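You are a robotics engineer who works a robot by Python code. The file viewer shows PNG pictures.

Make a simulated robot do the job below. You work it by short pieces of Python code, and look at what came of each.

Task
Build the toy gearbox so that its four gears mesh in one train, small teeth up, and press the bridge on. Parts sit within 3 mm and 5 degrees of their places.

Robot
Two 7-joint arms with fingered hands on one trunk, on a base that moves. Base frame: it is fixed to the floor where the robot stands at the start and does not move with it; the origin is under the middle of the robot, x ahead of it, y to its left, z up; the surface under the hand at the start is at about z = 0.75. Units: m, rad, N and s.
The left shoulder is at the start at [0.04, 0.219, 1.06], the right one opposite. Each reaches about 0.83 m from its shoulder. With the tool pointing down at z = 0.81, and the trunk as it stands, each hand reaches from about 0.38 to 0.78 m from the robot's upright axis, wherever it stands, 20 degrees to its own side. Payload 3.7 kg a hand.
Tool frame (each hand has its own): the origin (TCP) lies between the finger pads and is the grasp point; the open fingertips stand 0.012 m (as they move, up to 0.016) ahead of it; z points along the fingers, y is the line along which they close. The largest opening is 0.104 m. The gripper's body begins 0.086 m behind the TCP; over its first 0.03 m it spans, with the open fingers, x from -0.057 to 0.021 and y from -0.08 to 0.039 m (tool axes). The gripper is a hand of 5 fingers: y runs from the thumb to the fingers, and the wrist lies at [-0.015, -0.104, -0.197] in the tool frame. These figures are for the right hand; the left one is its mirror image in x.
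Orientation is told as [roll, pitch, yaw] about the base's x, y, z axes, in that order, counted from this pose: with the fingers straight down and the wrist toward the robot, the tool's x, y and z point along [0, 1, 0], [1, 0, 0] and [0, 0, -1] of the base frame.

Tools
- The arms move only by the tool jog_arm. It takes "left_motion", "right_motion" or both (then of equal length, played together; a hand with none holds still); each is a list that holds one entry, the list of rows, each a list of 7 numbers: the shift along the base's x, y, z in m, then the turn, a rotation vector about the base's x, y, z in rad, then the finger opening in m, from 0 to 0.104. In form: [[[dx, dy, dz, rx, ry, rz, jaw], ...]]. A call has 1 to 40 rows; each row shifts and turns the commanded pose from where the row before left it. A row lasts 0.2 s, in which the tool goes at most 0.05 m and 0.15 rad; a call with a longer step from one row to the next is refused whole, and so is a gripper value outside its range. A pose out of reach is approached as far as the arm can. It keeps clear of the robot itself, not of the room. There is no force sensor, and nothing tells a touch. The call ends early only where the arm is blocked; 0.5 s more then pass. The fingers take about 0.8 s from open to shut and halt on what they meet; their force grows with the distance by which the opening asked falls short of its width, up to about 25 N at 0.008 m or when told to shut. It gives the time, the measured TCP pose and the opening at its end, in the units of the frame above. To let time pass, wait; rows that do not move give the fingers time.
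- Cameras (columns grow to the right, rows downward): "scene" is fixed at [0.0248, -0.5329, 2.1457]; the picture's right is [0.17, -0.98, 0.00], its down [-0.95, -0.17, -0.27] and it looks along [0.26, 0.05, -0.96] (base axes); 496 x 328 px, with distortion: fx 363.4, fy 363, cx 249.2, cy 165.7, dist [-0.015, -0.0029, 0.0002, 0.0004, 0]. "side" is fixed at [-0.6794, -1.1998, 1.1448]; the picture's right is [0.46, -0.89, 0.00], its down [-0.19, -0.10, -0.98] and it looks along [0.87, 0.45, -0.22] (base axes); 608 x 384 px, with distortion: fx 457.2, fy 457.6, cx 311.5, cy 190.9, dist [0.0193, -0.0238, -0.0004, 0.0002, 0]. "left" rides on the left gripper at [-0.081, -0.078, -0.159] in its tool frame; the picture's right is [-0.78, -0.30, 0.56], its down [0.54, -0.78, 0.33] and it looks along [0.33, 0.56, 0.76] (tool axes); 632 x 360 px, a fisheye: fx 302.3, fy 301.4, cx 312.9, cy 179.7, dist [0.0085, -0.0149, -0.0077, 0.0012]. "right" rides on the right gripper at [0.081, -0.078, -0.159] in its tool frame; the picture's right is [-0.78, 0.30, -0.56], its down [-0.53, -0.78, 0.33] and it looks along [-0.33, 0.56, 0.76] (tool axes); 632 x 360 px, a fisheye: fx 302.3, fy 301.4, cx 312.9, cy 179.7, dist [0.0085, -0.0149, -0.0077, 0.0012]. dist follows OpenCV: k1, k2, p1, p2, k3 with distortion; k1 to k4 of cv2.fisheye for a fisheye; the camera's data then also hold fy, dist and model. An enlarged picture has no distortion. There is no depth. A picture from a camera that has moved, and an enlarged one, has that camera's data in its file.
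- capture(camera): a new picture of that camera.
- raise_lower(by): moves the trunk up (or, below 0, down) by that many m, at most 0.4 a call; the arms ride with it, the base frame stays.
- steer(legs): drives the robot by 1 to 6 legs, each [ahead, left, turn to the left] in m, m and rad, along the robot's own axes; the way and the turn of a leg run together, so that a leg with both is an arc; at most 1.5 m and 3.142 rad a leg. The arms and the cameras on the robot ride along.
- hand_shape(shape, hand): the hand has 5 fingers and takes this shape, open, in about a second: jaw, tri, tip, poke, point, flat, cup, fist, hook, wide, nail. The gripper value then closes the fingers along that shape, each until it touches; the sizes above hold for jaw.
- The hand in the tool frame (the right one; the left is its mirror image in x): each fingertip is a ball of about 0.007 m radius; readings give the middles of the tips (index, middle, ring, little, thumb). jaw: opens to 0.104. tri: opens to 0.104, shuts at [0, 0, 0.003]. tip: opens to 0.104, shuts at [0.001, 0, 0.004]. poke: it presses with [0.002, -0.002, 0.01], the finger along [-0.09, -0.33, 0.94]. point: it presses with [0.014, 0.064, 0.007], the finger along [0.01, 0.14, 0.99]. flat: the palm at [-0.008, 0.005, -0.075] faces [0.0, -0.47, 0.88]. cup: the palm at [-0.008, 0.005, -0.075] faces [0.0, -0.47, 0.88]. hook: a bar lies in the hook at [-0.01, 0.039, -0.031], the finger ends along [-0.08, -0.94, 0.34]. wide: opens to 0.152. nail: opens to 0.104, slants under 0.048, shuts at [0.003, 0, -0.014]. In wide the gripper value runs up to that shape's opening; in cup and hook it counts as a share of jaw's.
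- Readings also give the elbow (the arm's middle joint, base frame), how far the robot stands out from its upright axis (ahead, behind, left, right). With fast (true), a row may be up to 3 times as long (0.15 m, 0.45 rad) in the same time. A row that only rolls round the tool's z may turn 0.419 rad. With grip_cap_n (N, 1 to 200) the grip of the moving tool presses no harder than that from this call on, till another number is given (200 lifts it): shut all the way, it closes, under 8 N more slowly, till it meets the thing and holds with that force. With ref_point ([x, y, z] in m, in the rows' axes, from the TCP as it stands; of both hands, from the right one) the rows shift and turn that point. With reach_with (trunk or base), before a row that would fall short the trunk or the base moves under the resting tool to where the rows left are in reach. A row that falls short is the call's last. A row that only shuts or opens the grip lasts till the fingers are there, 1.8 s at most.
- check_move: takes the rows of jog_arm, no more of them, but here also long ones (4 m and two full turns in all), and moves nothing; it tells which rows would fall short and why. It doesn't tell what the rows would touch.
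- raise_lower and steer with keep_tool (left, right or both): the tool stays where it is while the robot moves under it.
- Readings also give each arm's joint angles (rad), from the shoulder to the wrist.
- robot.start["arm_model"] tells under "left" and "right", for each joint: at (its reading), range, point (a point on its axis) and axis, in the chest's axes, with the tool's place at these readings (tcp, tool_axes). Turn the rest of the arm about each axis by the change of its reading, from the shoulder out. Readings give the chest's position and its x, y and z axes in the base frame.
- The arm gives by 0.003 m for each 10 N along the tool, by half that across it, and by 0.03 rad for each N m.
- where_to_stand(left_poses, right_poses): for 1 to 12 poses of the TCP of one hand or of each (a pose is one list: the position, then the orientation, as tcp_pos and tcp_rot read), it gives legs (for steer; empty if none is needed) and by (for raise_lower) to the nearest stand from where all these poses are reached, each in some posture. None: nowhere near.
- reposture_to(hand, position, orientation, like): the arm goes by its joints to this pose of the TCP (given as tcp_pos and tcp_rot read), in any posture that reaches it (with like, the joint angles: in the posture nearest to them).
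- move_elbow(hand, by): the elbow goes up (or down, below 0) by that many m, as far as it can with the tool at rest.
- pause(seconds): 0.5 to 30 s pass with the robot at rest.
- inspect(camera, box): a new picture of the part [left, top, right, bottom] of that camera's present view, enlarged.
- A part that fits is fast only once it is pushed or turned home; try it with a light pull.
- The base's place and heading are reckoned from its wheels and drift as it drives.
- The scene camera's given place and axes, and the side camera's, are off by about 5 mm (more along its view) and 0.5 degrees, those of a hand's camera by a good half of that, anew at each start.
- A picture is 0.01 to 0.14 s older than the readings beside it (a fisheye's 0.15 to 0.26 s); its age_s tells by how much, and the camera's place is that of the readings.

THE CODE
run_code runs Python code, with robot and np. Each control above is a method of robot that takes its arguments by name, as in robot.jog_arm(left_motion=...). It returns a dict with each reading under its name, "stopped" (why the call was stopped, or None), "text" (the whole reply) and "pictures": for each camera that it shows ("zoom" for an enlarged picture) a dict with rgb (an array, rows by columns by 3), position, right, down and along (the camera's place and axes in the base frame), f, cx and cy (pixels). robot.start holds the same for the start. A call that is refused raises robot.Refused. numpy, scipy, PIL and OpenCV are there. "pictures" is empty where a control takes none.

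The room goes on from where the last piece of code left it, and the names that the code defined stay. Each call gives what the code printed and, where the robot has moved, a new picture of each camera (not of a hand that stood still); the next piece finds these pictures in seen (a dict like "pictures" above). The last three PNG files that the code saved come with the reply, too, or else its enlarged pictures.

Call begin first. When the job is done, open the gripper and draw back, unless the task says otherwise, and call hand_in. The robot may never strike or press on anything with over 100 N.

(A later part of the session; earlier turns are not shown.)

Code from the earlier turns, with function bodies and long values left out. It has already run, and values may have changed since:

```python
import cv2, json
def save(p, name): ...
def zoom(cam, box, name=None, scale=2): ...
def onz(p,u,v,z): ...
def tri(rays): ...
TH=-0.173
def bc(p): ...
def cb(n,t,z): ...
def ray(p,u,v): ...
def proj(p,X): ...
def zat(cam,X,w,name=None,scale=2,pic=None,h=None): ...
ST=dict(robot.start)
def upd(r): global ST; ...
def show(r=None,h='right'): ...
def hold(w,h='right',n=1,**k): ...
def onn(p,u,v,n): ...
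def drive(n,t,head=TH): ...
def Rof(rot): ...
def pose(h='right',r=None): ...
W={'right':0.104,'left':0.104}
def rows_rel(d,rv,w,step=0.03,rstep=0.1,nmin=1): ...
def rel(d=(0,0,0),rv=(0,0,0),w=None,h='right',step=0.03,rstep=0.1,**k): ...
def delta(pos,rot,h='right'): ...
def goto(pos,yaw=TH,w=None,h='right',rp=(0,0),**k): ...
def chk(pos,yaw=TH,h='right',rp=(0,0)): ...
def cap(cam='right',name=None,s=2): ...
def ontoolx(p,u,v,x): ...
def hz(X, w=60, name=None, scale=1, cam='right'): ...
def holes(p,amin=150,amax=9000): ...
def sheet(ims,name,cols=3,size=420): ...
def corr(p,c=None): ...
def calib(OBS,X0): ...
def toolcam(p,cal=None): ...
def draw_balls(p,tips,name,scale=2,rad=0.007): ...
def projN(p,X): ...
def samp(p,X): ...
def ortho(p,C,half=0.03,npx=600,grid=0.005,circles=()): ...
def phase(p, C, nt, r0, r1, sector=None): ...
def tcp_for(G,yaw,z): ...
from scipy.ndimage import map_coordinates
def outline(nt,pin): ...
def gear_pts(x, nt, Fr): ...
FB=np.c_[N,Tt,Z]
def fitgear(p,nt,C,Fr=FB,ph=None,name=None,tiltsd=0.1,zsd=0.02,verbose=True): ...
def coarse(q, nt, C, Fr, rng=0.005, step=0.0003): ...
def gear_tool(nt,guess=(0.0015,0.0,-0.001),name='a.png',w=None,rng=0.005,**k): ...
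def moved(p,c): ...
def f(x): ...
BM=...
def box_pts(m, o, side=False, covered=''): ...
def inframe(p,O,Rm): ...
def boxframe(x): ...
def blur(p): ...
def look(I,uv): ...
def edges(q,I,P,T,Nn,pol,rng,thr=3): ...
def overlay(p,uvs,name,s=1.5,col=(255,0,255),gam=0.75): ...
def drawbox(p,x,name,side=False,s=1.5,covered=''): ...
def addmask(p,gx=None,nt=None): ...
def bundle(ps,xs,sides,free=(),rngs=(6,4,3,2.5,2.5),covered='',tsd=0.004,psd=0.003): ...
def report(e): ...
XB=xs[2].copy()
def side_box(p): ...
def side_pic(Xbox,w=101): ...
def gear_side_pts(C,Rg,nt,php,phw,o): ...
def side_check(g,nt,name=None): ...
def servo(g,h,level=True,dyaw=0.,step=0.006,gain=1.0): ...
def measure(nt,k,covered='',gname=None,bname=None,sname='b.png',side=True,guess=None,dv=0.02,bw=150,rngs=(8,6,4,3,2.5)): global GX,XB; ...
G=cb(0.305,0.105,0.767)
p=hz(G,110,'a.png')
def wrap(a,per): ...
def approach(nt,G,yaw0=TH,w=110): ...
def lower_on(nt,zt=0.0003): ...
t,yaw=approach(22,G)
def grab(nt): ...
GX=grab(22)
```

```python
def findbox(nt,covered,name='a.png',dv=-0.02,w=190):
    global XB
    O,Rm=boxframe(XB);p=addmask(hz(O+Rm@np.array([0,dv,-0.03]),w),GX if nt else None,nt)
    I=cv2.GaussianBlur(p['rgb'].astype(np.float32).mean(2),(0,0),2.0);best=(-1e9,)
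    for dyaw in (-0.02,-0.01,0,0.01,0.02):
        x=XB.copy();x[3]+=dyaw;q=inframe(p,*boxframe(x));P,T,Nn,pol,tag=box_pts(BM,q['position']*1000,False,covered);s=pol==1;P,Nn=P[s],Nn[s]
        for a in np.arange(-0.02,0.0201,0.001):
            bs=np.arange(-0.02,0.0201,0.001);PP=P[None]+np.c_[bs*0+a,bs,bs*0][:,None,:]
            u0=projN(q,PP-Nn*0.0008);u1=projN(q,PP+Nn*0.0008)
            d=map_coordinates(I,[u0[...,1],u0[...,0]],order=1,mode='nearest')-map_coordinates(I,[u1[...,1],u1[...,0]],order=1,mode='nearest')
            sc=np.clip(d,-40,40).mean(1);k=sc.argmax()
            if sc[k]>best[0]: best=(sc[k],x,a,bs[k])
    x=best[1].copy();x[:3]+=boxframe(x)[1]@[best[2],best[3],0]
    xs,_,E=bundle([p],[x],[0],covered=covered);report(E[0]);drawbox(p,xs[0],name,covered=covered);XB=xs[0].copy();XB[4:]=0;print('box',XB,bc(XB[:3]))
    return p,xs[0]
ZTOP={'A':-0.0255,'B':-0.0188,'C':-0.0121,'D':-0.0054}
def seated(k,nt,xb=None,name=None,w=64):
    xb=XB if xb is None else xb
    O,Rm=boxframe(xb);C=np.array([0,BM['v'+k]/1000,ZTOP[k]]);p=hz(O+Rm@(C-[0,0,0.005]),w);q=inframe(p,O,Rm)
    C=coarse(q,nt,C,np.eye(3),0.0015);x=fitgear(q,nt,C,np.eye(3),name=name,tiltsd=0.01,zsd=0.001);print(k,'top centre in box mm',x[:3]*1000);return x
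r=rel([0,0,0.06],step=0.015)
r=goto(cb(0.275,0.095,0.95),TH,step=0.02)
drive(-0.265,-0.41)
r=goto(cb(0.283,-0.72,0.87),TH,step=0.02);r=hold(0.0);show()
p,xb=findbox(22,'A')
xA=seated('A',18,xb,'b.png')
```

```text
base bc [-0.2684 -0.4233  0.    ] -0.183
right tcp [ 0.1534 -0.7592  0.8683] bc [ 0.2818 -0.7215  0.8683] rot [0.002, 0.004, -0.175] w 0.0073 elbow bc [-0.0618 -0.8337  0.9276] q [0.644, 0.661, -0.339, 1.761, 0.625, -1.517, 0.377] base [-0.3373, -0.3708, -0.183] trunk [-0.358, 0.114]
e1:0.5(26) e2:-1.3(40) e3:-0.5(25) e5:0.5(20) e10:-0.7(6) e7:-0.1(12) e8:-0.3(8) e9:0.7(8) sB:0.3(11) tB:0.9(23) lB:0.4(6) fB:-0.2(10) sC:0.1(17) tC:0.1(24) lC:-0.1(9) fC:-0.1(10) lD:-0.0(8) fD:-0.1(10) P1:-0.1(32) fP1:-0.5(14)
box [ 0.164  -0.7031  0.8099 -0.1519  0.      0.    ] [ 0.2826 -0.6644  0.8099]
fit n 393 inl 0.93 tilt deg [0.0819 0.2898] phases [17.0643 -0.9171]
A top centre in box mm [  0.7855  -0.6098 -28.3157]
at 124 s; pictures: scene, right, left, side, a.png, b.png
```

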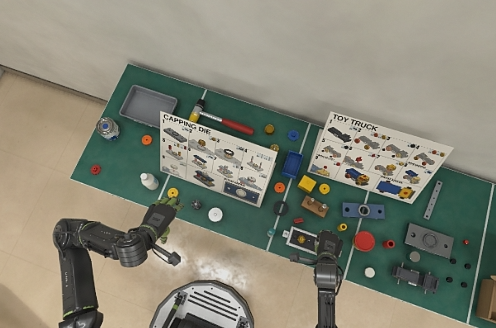

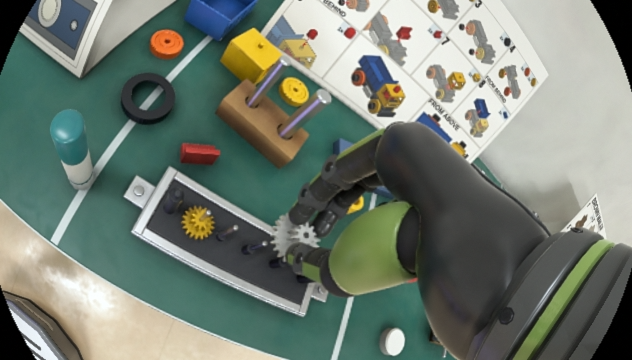

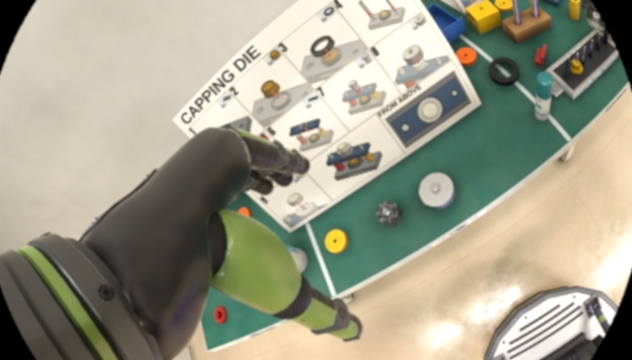

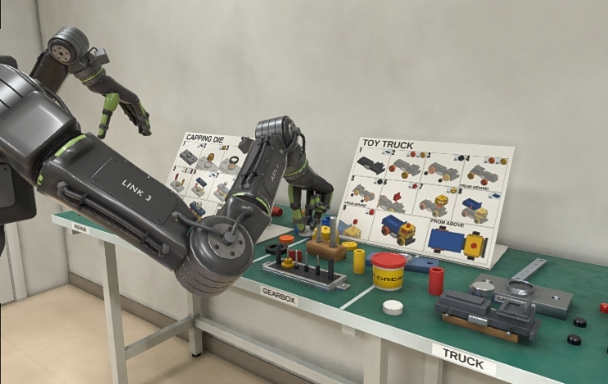

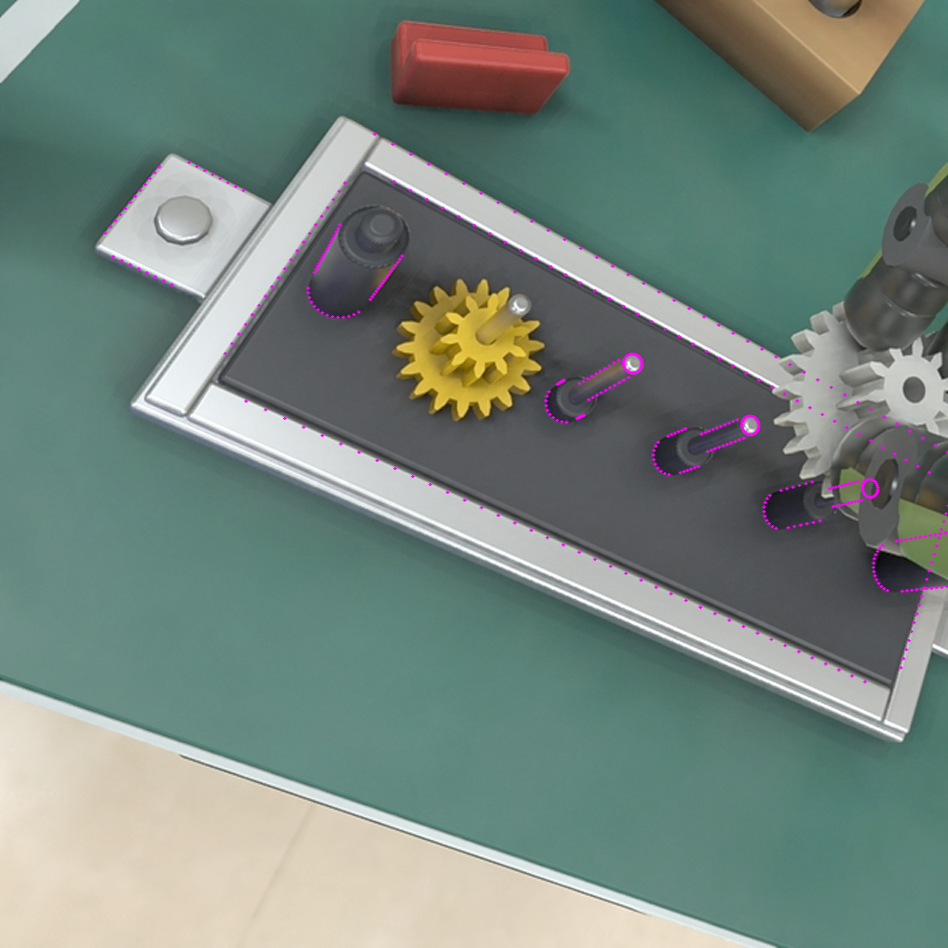

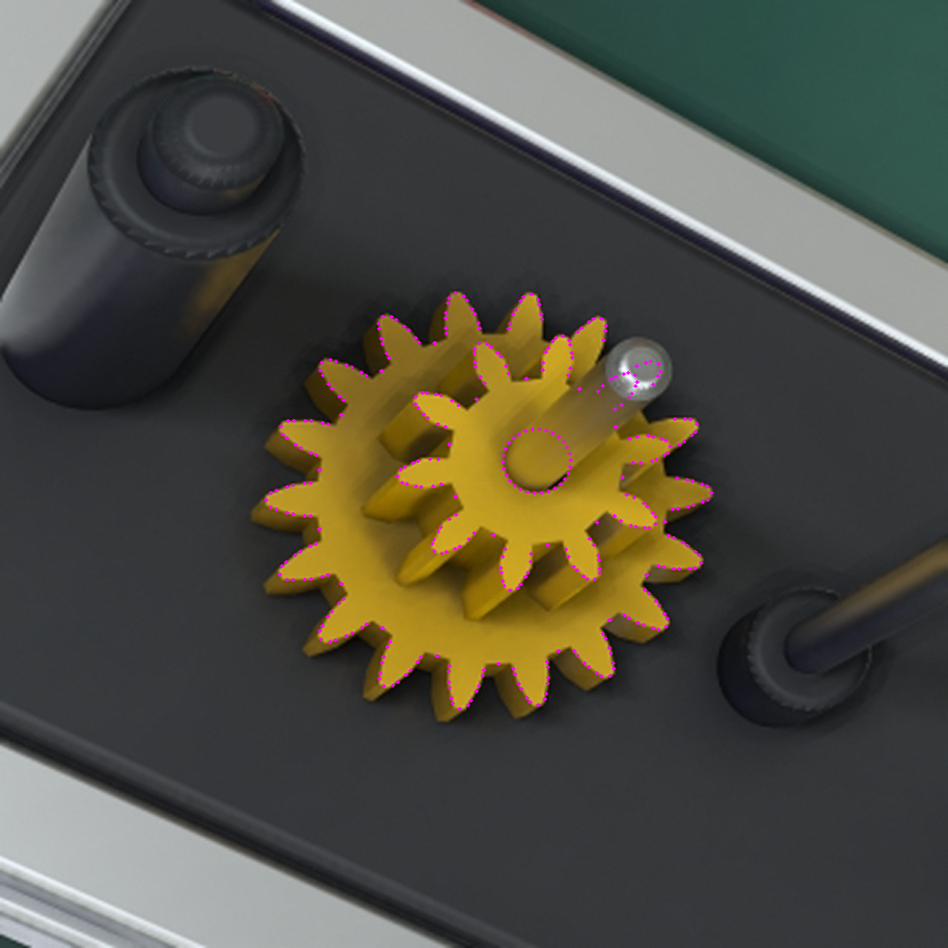

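```python
def mesh_turn(g,xprev):
    nt=g['nt'];a=wrap(xprev[5]+np.pi/2,np.pi/5);tgt=np.pi/2-a*10/nt+np.pi/nt
    d=wrap(tgt-(g['phw']+g['yaw']),2*np.pi/nt);print('turn to mesh deg %.2f'%np.degrees(d));return d
O,Rm=boxframe(XB)
r=goto(O+Rm@np.array([0.001,BM['vB']/1000-0.001,0.034]),XB[3],step=0.01);r=hold(0.0)
g=measure(22,'B',covered='A',sname=None)
servo(g,0.005,dyaw=mesh_turn(g,xA));show()
g=measure(22,'B',covered='A',bname='a.png');mesh_turn(g,xA)
```

```text
fit n 304 inl 0.84 tilt deg [-1.2714 -1.0856] phases [14.8781 -6.3252]
gear in tool mm [ 1.1796 -0.5576  0.8004]
e1:0.8(15) e2:-2.2(35) e3:-0.8(16) e5:0.9(20) e7:-0.3(6) e8:-1.2(8) e9:2.2(4) sB:-0.4(4) lB:1.3(8) fB:-0.2(10) fC:-0.1(7) P1:-0.5(31) fP1:-0.1(14)
bore bottom from the shaft tip, mm [ 0.2581  2.6067 19.7808] axis lean deg [-1.2261  1.1546] phases in box deg [14.5068 -6.6965]
side: gear is -0.6 mm to the right, 0.7 mm higher than the hand camera says (score 28.0)
joined [-0.1087  2.9838 20.5349] depth shift mm -0.92
turn to mesh deg 7.12
move mm [  0.2219  -3.1217 -15.6161] turn deg [1.3241 1.0407 7.1219]
right tcp [ 0.1633 -0.7332  0.8307] bc [ 0.2871 -0.6941  0.8307] rot [0.019, 0.012, -0.03] w 0.0072 elbow bc [-0.0645 -0.8223  0.9163] q [0.604, 0.625, -0.38, 1.7, 0.668, -1.398, 0.258] base [-0.3373, -0.3708, -0.183] trunk [-0.358, 0.114]
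fit n 292 inl 0.84 tilt deg [-0.1568 -2.0626] phases [-17.7586  -2.9418]
gear in tool mm [ 0.4334 -0.9114  0.7948]
e1:0.8(14) e2:-2.2(25) e3:-0.4(15) e5:0.9(20) e7:-0.1(7) e8:-0.9(8) e9:2.3(4) lB:0.2(7) fB:-0.2(10) fC:-0.1(4) P1:-0.4(32) fP1:-0.2(14)
bore bottom from the shaft tip, mm [ 1.9411 -1.7491  5.1086] axis lean deg [-1.2237 -0.9949] phases in box deg [-10.8943   3.9225]
side: gear is -0.1 mm to the right, -0.2 mm higher than the hand camera says (score 31.1)
joined [ 1.9302 -1.7403  5.1295] depth shift mm -0.03
turn to mesh deg -3.50
at 128 s; pictures: scene, right, side, a.png, b.png
```

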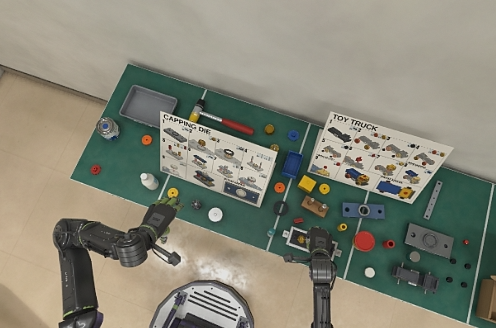

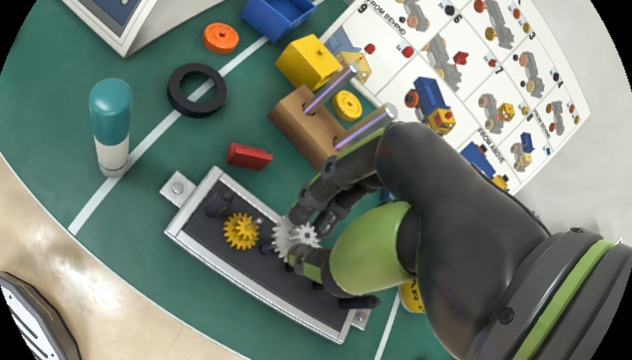

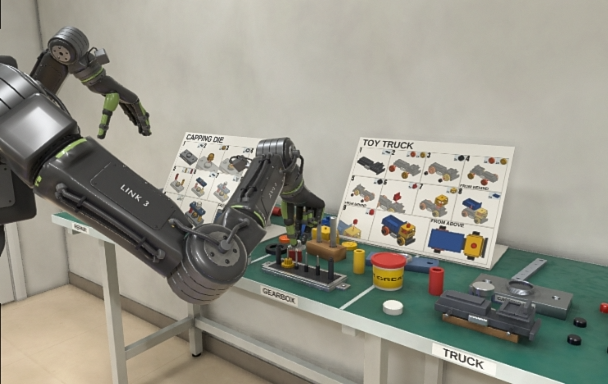

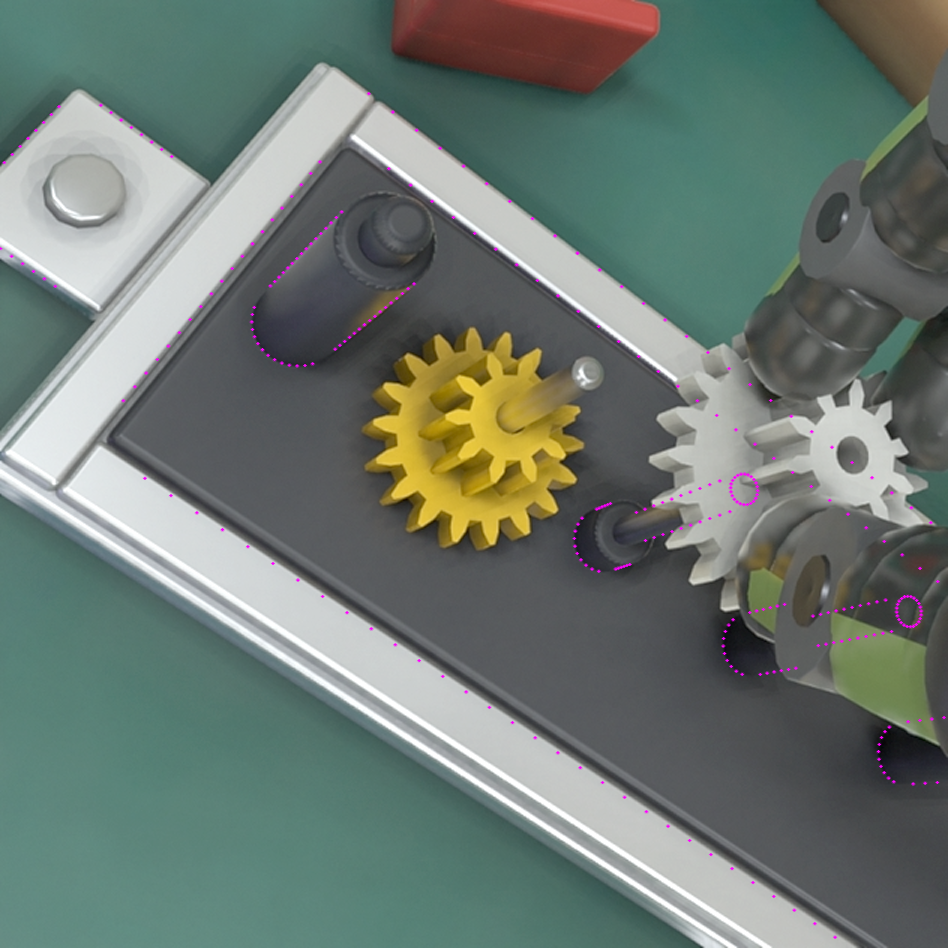

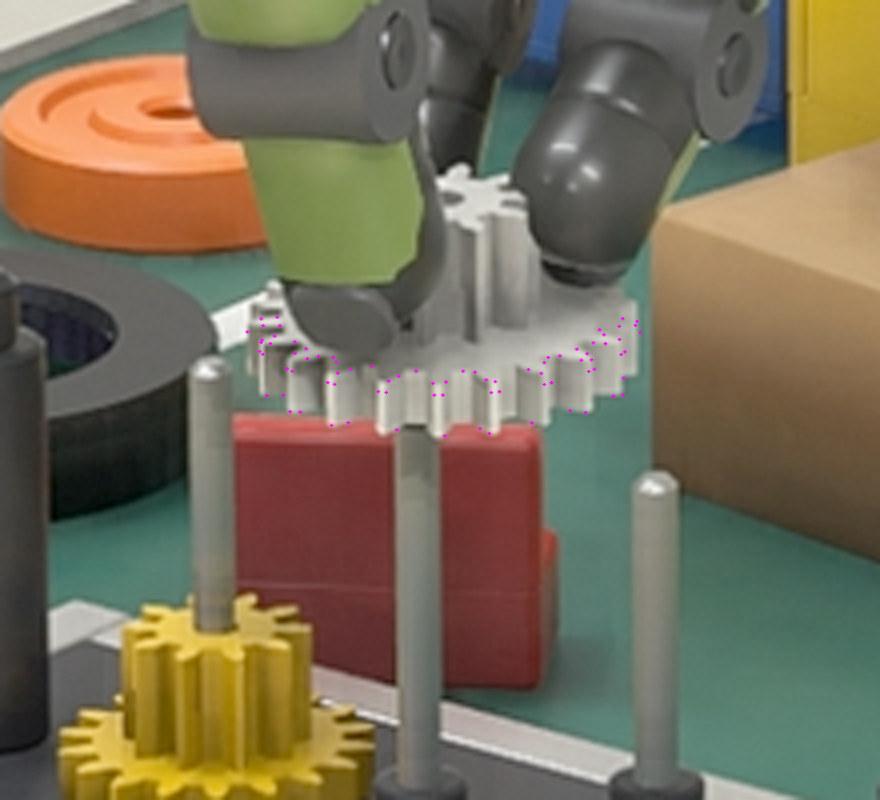

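```python
_box_pts=box_pts
def box_pts(m,o,side=False,covered=''):
    P,T,Nn,pol,tag=_box_pts(m,o,side,'')
    drop=[a+k for k in covered for a in 'slf']
    s=~np.isin(tag,drop);return P[s],T[s],Nn[s],pol[s],tag[s]
for i in range(3):
    servo(g,0.004,dyaw=mesh_turn(g,xA),level=(i==0))
    g=measure(22,'B',covered='A',gname='a.png',bname='c.png');print(ST['right_fingertips'],ST['right_grip_width'])
mesh_turn(g,xA)
```

```text
turn to mesh deg -3.50
move mm [-1.3897  2.1265 -1.1432] turn deg [-0.801   1.3586 -3.4972]
fit n 282 inl 0.86 tilt deg [-0.8318 -1.9447] phases [15.5914 -5.793 ]
gear in tool mm [ 0.7225 -0.4249  1.2357]
e1:0.5(14) e2:-0.9(35) e3:-0.3(15) e5:1.1(20) e7:-0.3(5) e8:-1.9(8) tA:-0.1(22) lB:0.3(9) fB:-1.0(10) P1:-0.3(32) fP1:-0.1(14)
bore bottom from the shaft tip, mm [-0.3905  0.6635  3.03  ] axis lean deg [0.0735 0.4874] phases in box deg [19.0363 -2.3481]
side: gear is 0.2 mm to the right, 0.2 mm higher than the hand camera says (score 30.5)
joined [-0.3385  0.6128  2.9193] depth shift mm 0.13
[[0.0093, 0.011, 0.0049], [-0.009, 0.0114, 0.0033], [-0.0248, -0.0045, -0.0635], [-0.0369, -0.0057, -0.0691], [0.0007, -0.013, 0.004]] 0.0057
turn to mesh deg 2.77
move mm [ 0.3185 -0.599   1.0807] turn deg [0.     0.     2.7734]
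fit n 273 inl 0.84 tilt deg [-0.6217 -1.8082] phases [16.012  -5.4048]
gear in tool mm [ 0.8504 -0.5144  1.0773]
e1:0.7(14) e2:-1.1(33) e3:-0.5(15) e5:1.1(20) e7:-0.1(6) e8:-2.2(8) tA:-0.1(22) lB:-0.4(8) fB:-1.0(10) P1:-0.3(32) fP1:0.1(14)
bore bottom from the shaft tip, mm [0.1768 0.4346 3.8522] axis lean deg [0.3206 0.3864] phases in box deg [22.2281  0.8113]
side: gear is 0.0 mm to the right, 0.2 mm higher than the hand camera says (score 29.7)
joined [0.1426 0.4649 3.9219] depth shift mm -0.08
[[0.009, 0.0106, 0.0037], [-0.0078, 0.0118, 0.0044], [-0.0248, -0.0045, -0.0635], [-0.0369, -0.0057, -0.0691], [-0.0001, -0.0131, 0.0037]] 0.0077
turn to mesh deg -0.39
move mm [-0.2212 -0.4485  0.0781] turn deg [ 0.     0.    -0.386]
fit n 296 inl 0.83 tilt deg [ 0.4652 -0.7065] phases [-16.7266  -1.9228]
gear in tool mm [ 1.0876 -0.9318  0.7337]
e1:0.6(14) e2:-0.9(32) e3:-0.5(15) e5:1.1(20) e7:0.0(4) e8:-2.1(8) tA:-0.1(22) lB:0.1(9) fB:-0.9(10) P1:-0.3(32) fP1:0.0(14)
bore bottom from the shaft tip, mm [-0.5941  0.5268  3.9537] axis lean deg [ 1.664  -0.6078] phases in box deg [-11.04     3.7637]
side: gear is 0.3 mm to the right, -0.1 mm higher than the hand camera says (score 30.2)
joined [-0.4473  0.3929  3.6483] depth shift mm 0.36
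[[0.009, 0.0106, 0.0037], [-0.0078, 0.0118, 0.0044], [-0.0248, -0.0045, -0.0635], [-0.0369, -0.0057, -0.0691], [-0.0001, -0.0131, 0.0037]] 0.0076
turn to mesh deg -3.34
at 131 s; pictures: scene, side, a.png, c.png, b.png
```

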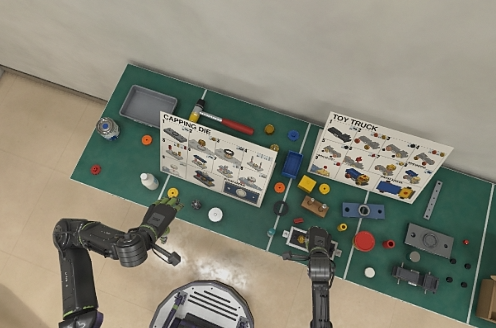

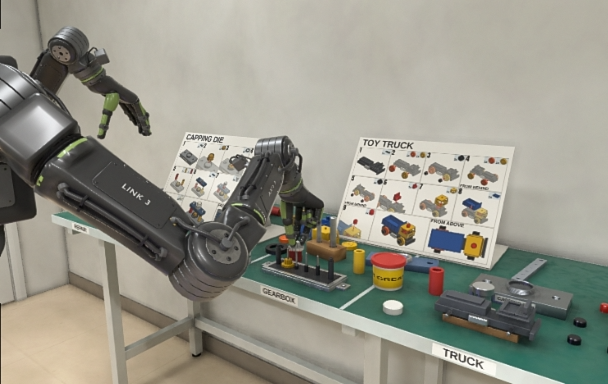

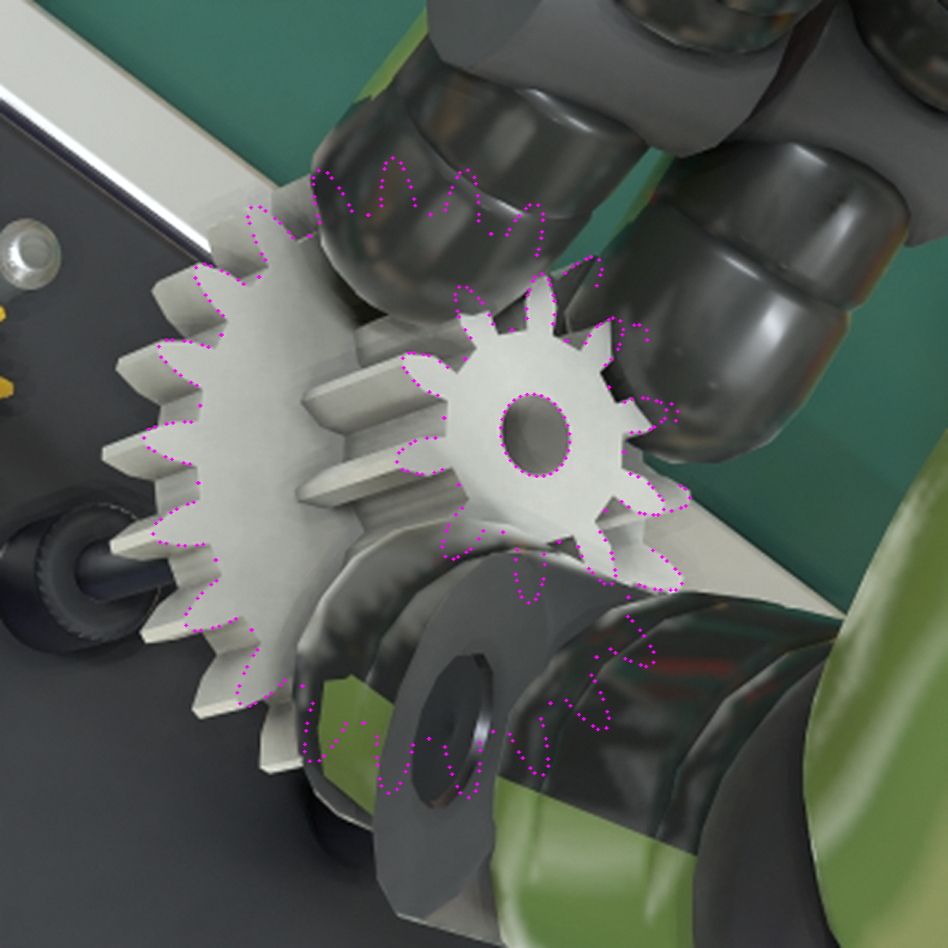

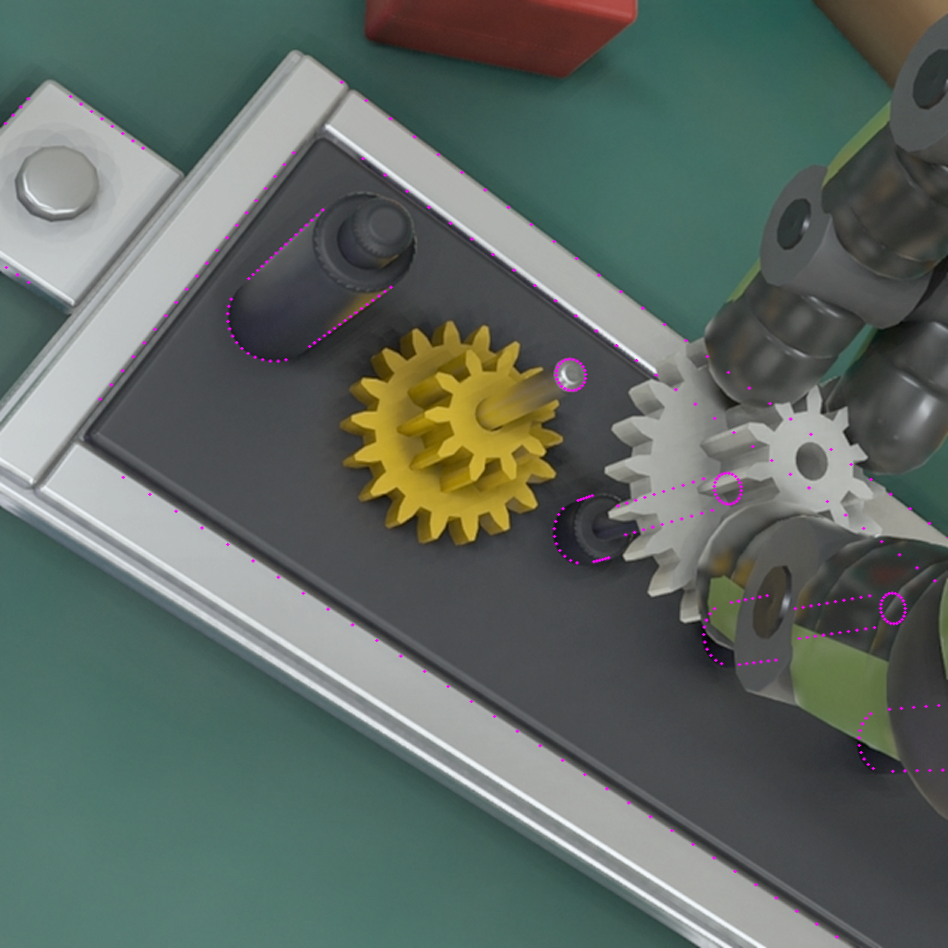

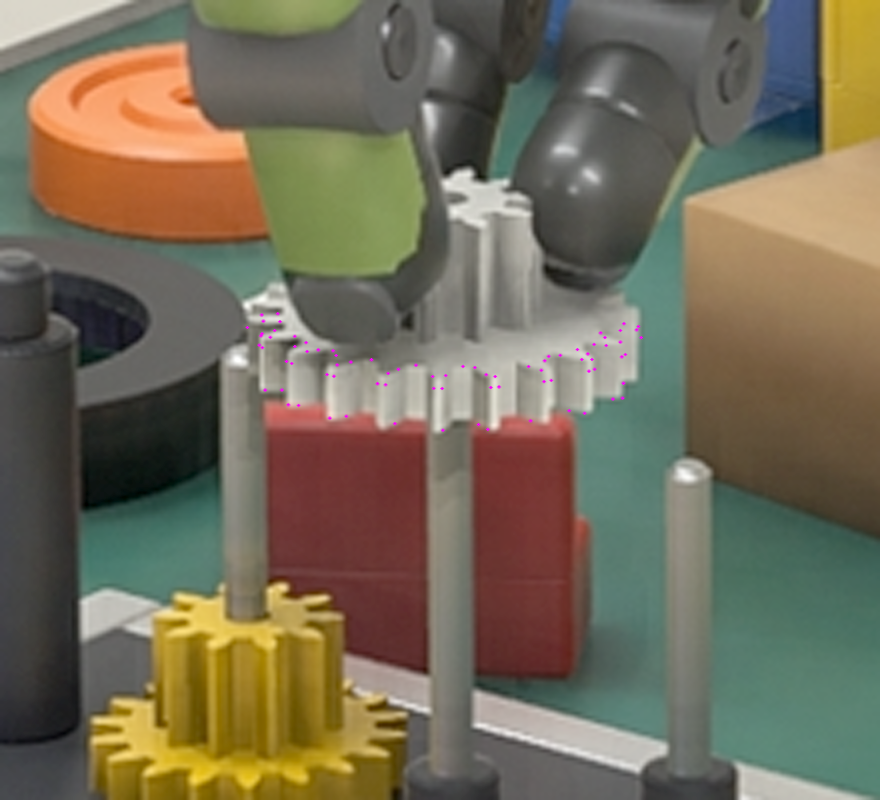

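```python
O,Rm=boxframe(XB)
r=rel(Rm@np.array([0.0002,-0.0004,0]))
r=rel([0,0,-0.0065],step=0.001);r=hold(0.0);show()
g=measure(22,'B',covered='A',gname='a.png');mesh_turn(g,xA)
```

```text
right tcp [ 0.1611 -0.7311  0.8226] bc [ 0.2845 -0.6925  0.8226] rot [0.006, 0.04, -0.046] w 0.0065 elbow bc [-0.0609 -0.8195  0.915 ] q [0.611, 0.614, -0.398, 1.686, 0.646, -1.419, 0.274] base [-0.3373, -0.3708, -0.183] trunk [-0.358, 0.114]
fit n 285 inl 0.84 tilt deg [ 1.6056 -1.1505] phases [17.2985 -4.3019]
gear in tool mm [ 1.3426 -0.7546  1.1559]
e1:0.7(14) e2:-1.0(30) e3:-0.3(15) e5:1.1(20) e8:-2.1(8) tA:-0.3(22) lB:0.3(3) fB:-0.8(10) P1:-0.3(32) fP1:-0.1(14)
bore bottom from the shaft tip, mm [-0.4863  0.0466 -2.0976] axis lean deg [ 1.3232 -1.7731] phases in box deg [22.9938  1.3934]
side: gear is 0.5 mm to the right, 0.1 mm higher than the hand camera says (score 29.5)
joined [-0.2863 -0.1345 -2.5134] depth shift mm 0.50
turn to mesh deg -0.97
at 133 s; pictures: scene, right, side, a.png, b.png
```

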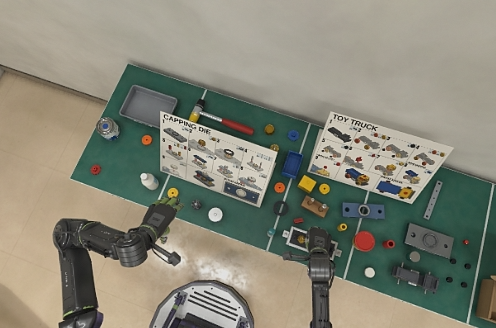

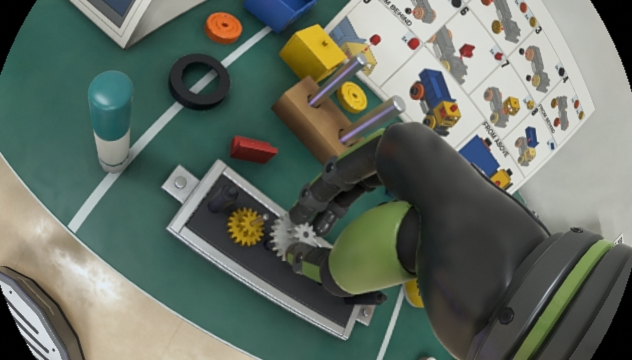

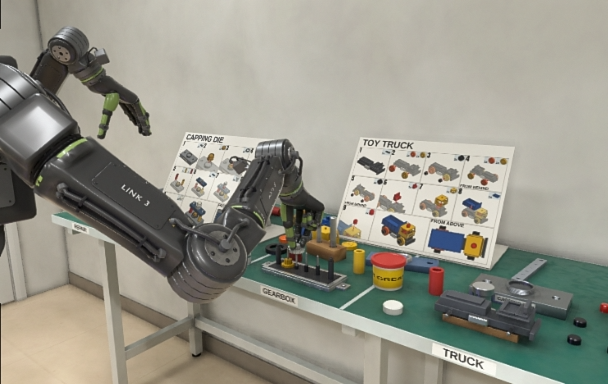

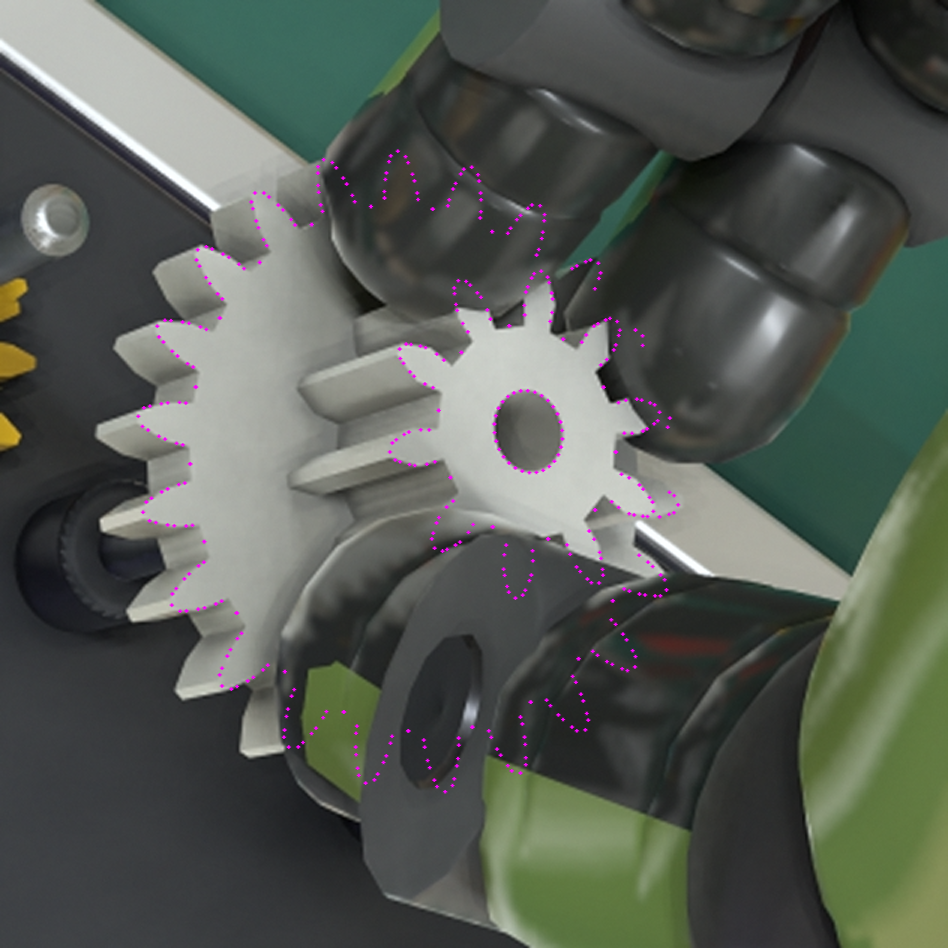

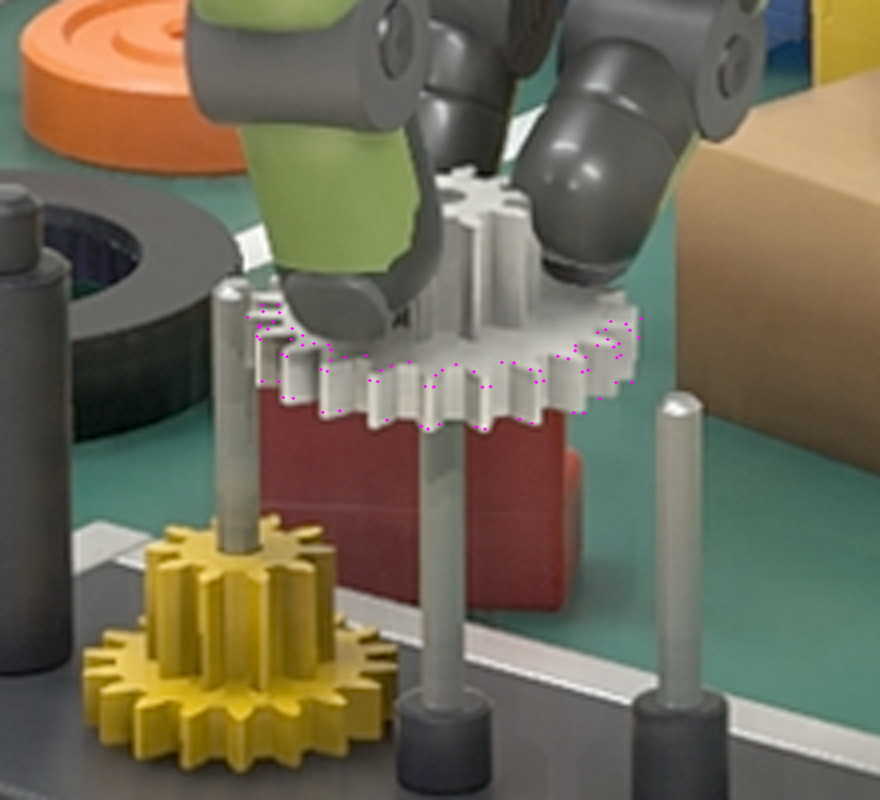

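```python
r=rel([0,0,-0.006],step=0.001);r=hold(0.0)
g=measure(22,'B',covered='A',sname=None);mesh_turn(g,xA)
if g['bot'][2]<-0.007:
    r=rel([0,0,-0.0235-g['bot'][2]],step=0.0015);r=hold(0.0);show()
    g=measure(22,'B',covered='A',gname='a.png');mesh_turn(g,xA)
```

```text
fit n 291 inl 0.84 tilt deg [ 0.2153 -1.4208] phases [17.5317 -4.1557]
gear in tool mm [ 1.1442 -0.6593  1.371 ]
e1:0.5(14) e2:-0.9(29) e3:-0.3(15) e5:1.3(20) e8:-2.2(8) tA:-0.3(23) fB:-1.0(8) P1:-0.3(32) fP1:-0.0(14)
bore bottom from the shaft tip, mm [-0.5539  0.143  -8.5262] axis lean deg [ 0.916  -0.4601] phases in box deg [23.2178  1.5304]
side: gear is 0.2 mm to the right, 0.6 mm higher than the hand camera says (score 30.5)
joined [-0.5687  0.1564 -8.4953] depth shift mm -0.04
turn to mesh deg -1.11
right tcp [ 0.1609 -0.7315  0.8023] bc [ 0.2844 -0.6929  0.8023] rot [0.006, 0.04, -0.046] w 0.0086 elbow bc [-0.0713 -0.8185  0.9087] q [0.578, 0.607, -0.407, 1.663, 0.627, -1.367, 0.267] base [-0.3373, -0.3708, -0.183] trunk [-0.358, 0.114]
fit n 303 inl 0.82 tilt deg [ 0.0806 -1.757 ] phases [15.3467 -5.8236]
gear in tool mm [ 1.1394 -0.7006  0.6786]
e1:0.3(12) e2:-0.9(24) e3:0.0(14) e5:1.9(11) tA:0.2(17) P1:-0.4(31) fP1:0.0(14)
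bore bottom from the shaft tip, mm [ -0.3923  -0.1635 -22.6039] axis lean deg [ 0.5239 -0.3525] phases in box deg [20.9331 -0.2372]
side: gear is 0.3 mm to the right, 0.1 mm higher than the hand camera says (score 30.0)
joined [ -0.2787  -0.2667 -22.8392] depth shift mm 0.28
turn to mesh deg 0.66
at 138 s; pictures: scene, right, side, a.png, b.png
```

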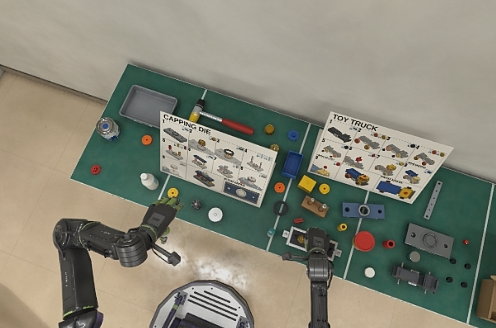

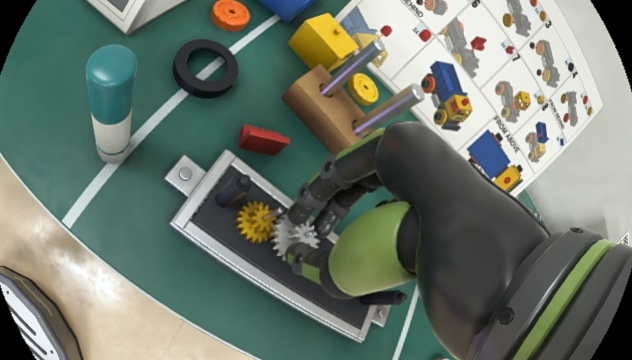

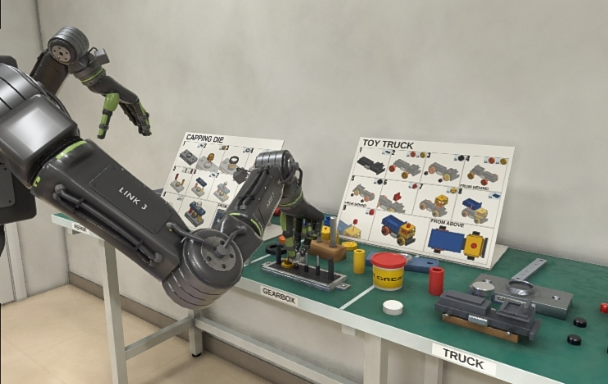

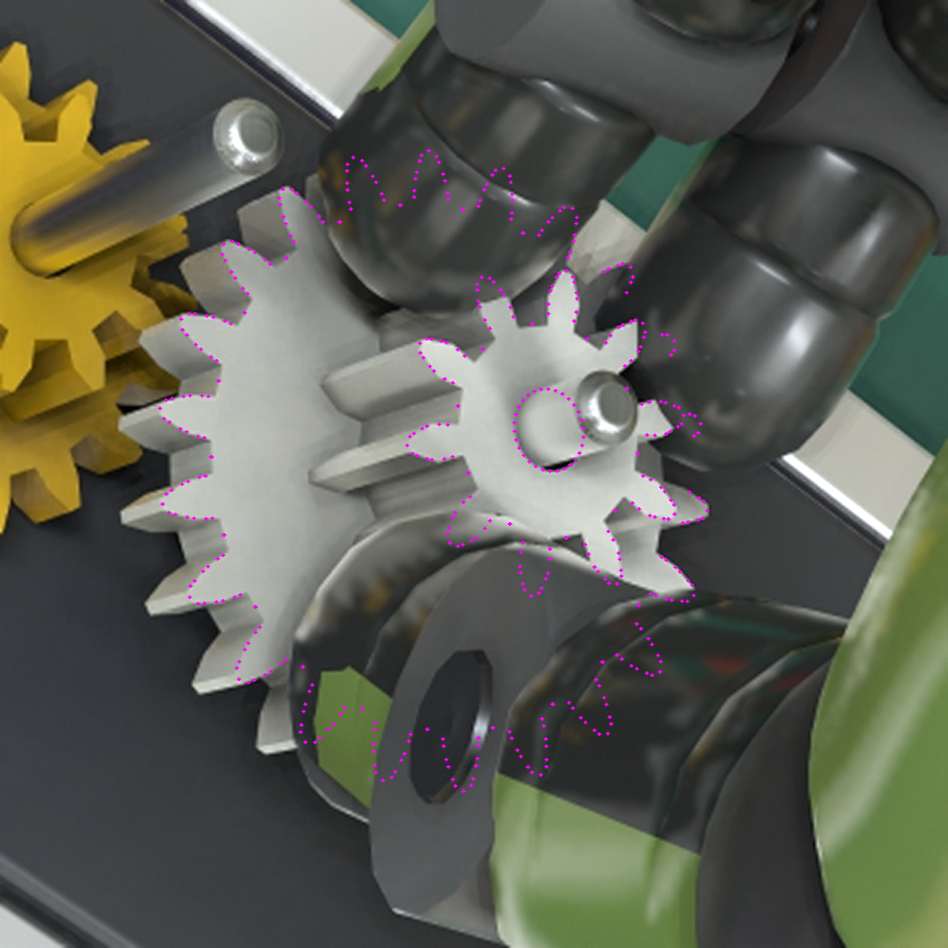

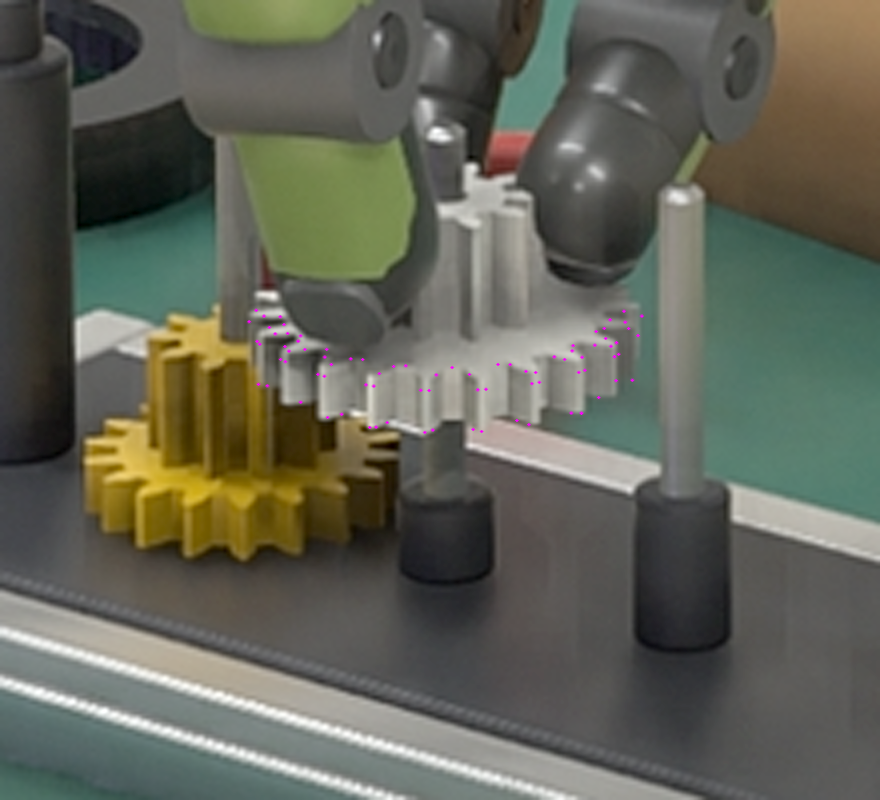

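```python
r=rel([0,0,-0.0055],step=0.0008);r=hold(0.0)
g=measure(22,'B',covered='A',sname=None);mesh_turn(g,xA)
if g['bot'][2]<-0.0273:
    r=rel([0,0,-0.0345-g['bot'][2]],step=0.001);r=hold(0.0);show()
    g=measure(22,'B',covered='A',gname='a.png');mesh_turn(g,xA)
```

```text
fit n 300 inl 0.85 tilt deg [-0.2824 -2.1912] phases [14.9799 -6.1493]
gear in tool mm [ 0.8649 -0.6196  0.6515]
e5:0.3(20) tA:0.2(9) P1:0.1(32)
bore bottom from the shaft tip, mm [  0.9121  -0.3017 -27.0246] axis lean deg [ 0.0906 -0.0494] phases in box deg [20.6506 -0.4786]
side: gear is 0.0 mm to the right, -2.0 mm higher than the hand camera says (score 27.0)
joined [  1.2497  -0.6084 -27.7229] depth shift mm 0.83
turn to mesh deg 0.90
right tcp [ 0.1627 -0.7308  0.7901] bc [ 0.2861 -0.6919  0.7901] rot [0.007, 0.041, -0.045] w 0.0075 elbow bc [-0.0773 -0.8151  0.9042] q [0.559, 0.602, -0.41, 1.646, 0.616, -1.335, 0.262] base [-0.3373, -0.3708, -0.183] trunk [-0.358, 0.114]
fit n 251 inl 0.78 tilt deg [-0.0644 -2.2086] phases [16.0841 -5.5102]
gear in tool mm [ 0.9241 -0.9173  0.7946]
e1:0.8(9) e2:-0.3(27) e3:-1.0(13) e5:1.8(9) tA:-0.1(7) P1:-0.4(30) fP1:-0.1(14)
bore bottom from the shaft tip, mm [ -0.6898  -0.1403 -34.3276] axis lean deg [ 0.1544 -0.2357] phases in box deg [21.7189  0.1246]
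side: gear is 0.7 mm to the right, -0.6 mm higher than the hand camera says (score 29.2)
joined [ -0.2863  -0.5099 -35.1688] depth shift mm 1.00
turn to mesh deg 0.30
at 142 s; pictures: scene, right, side, a.png, b.png
```

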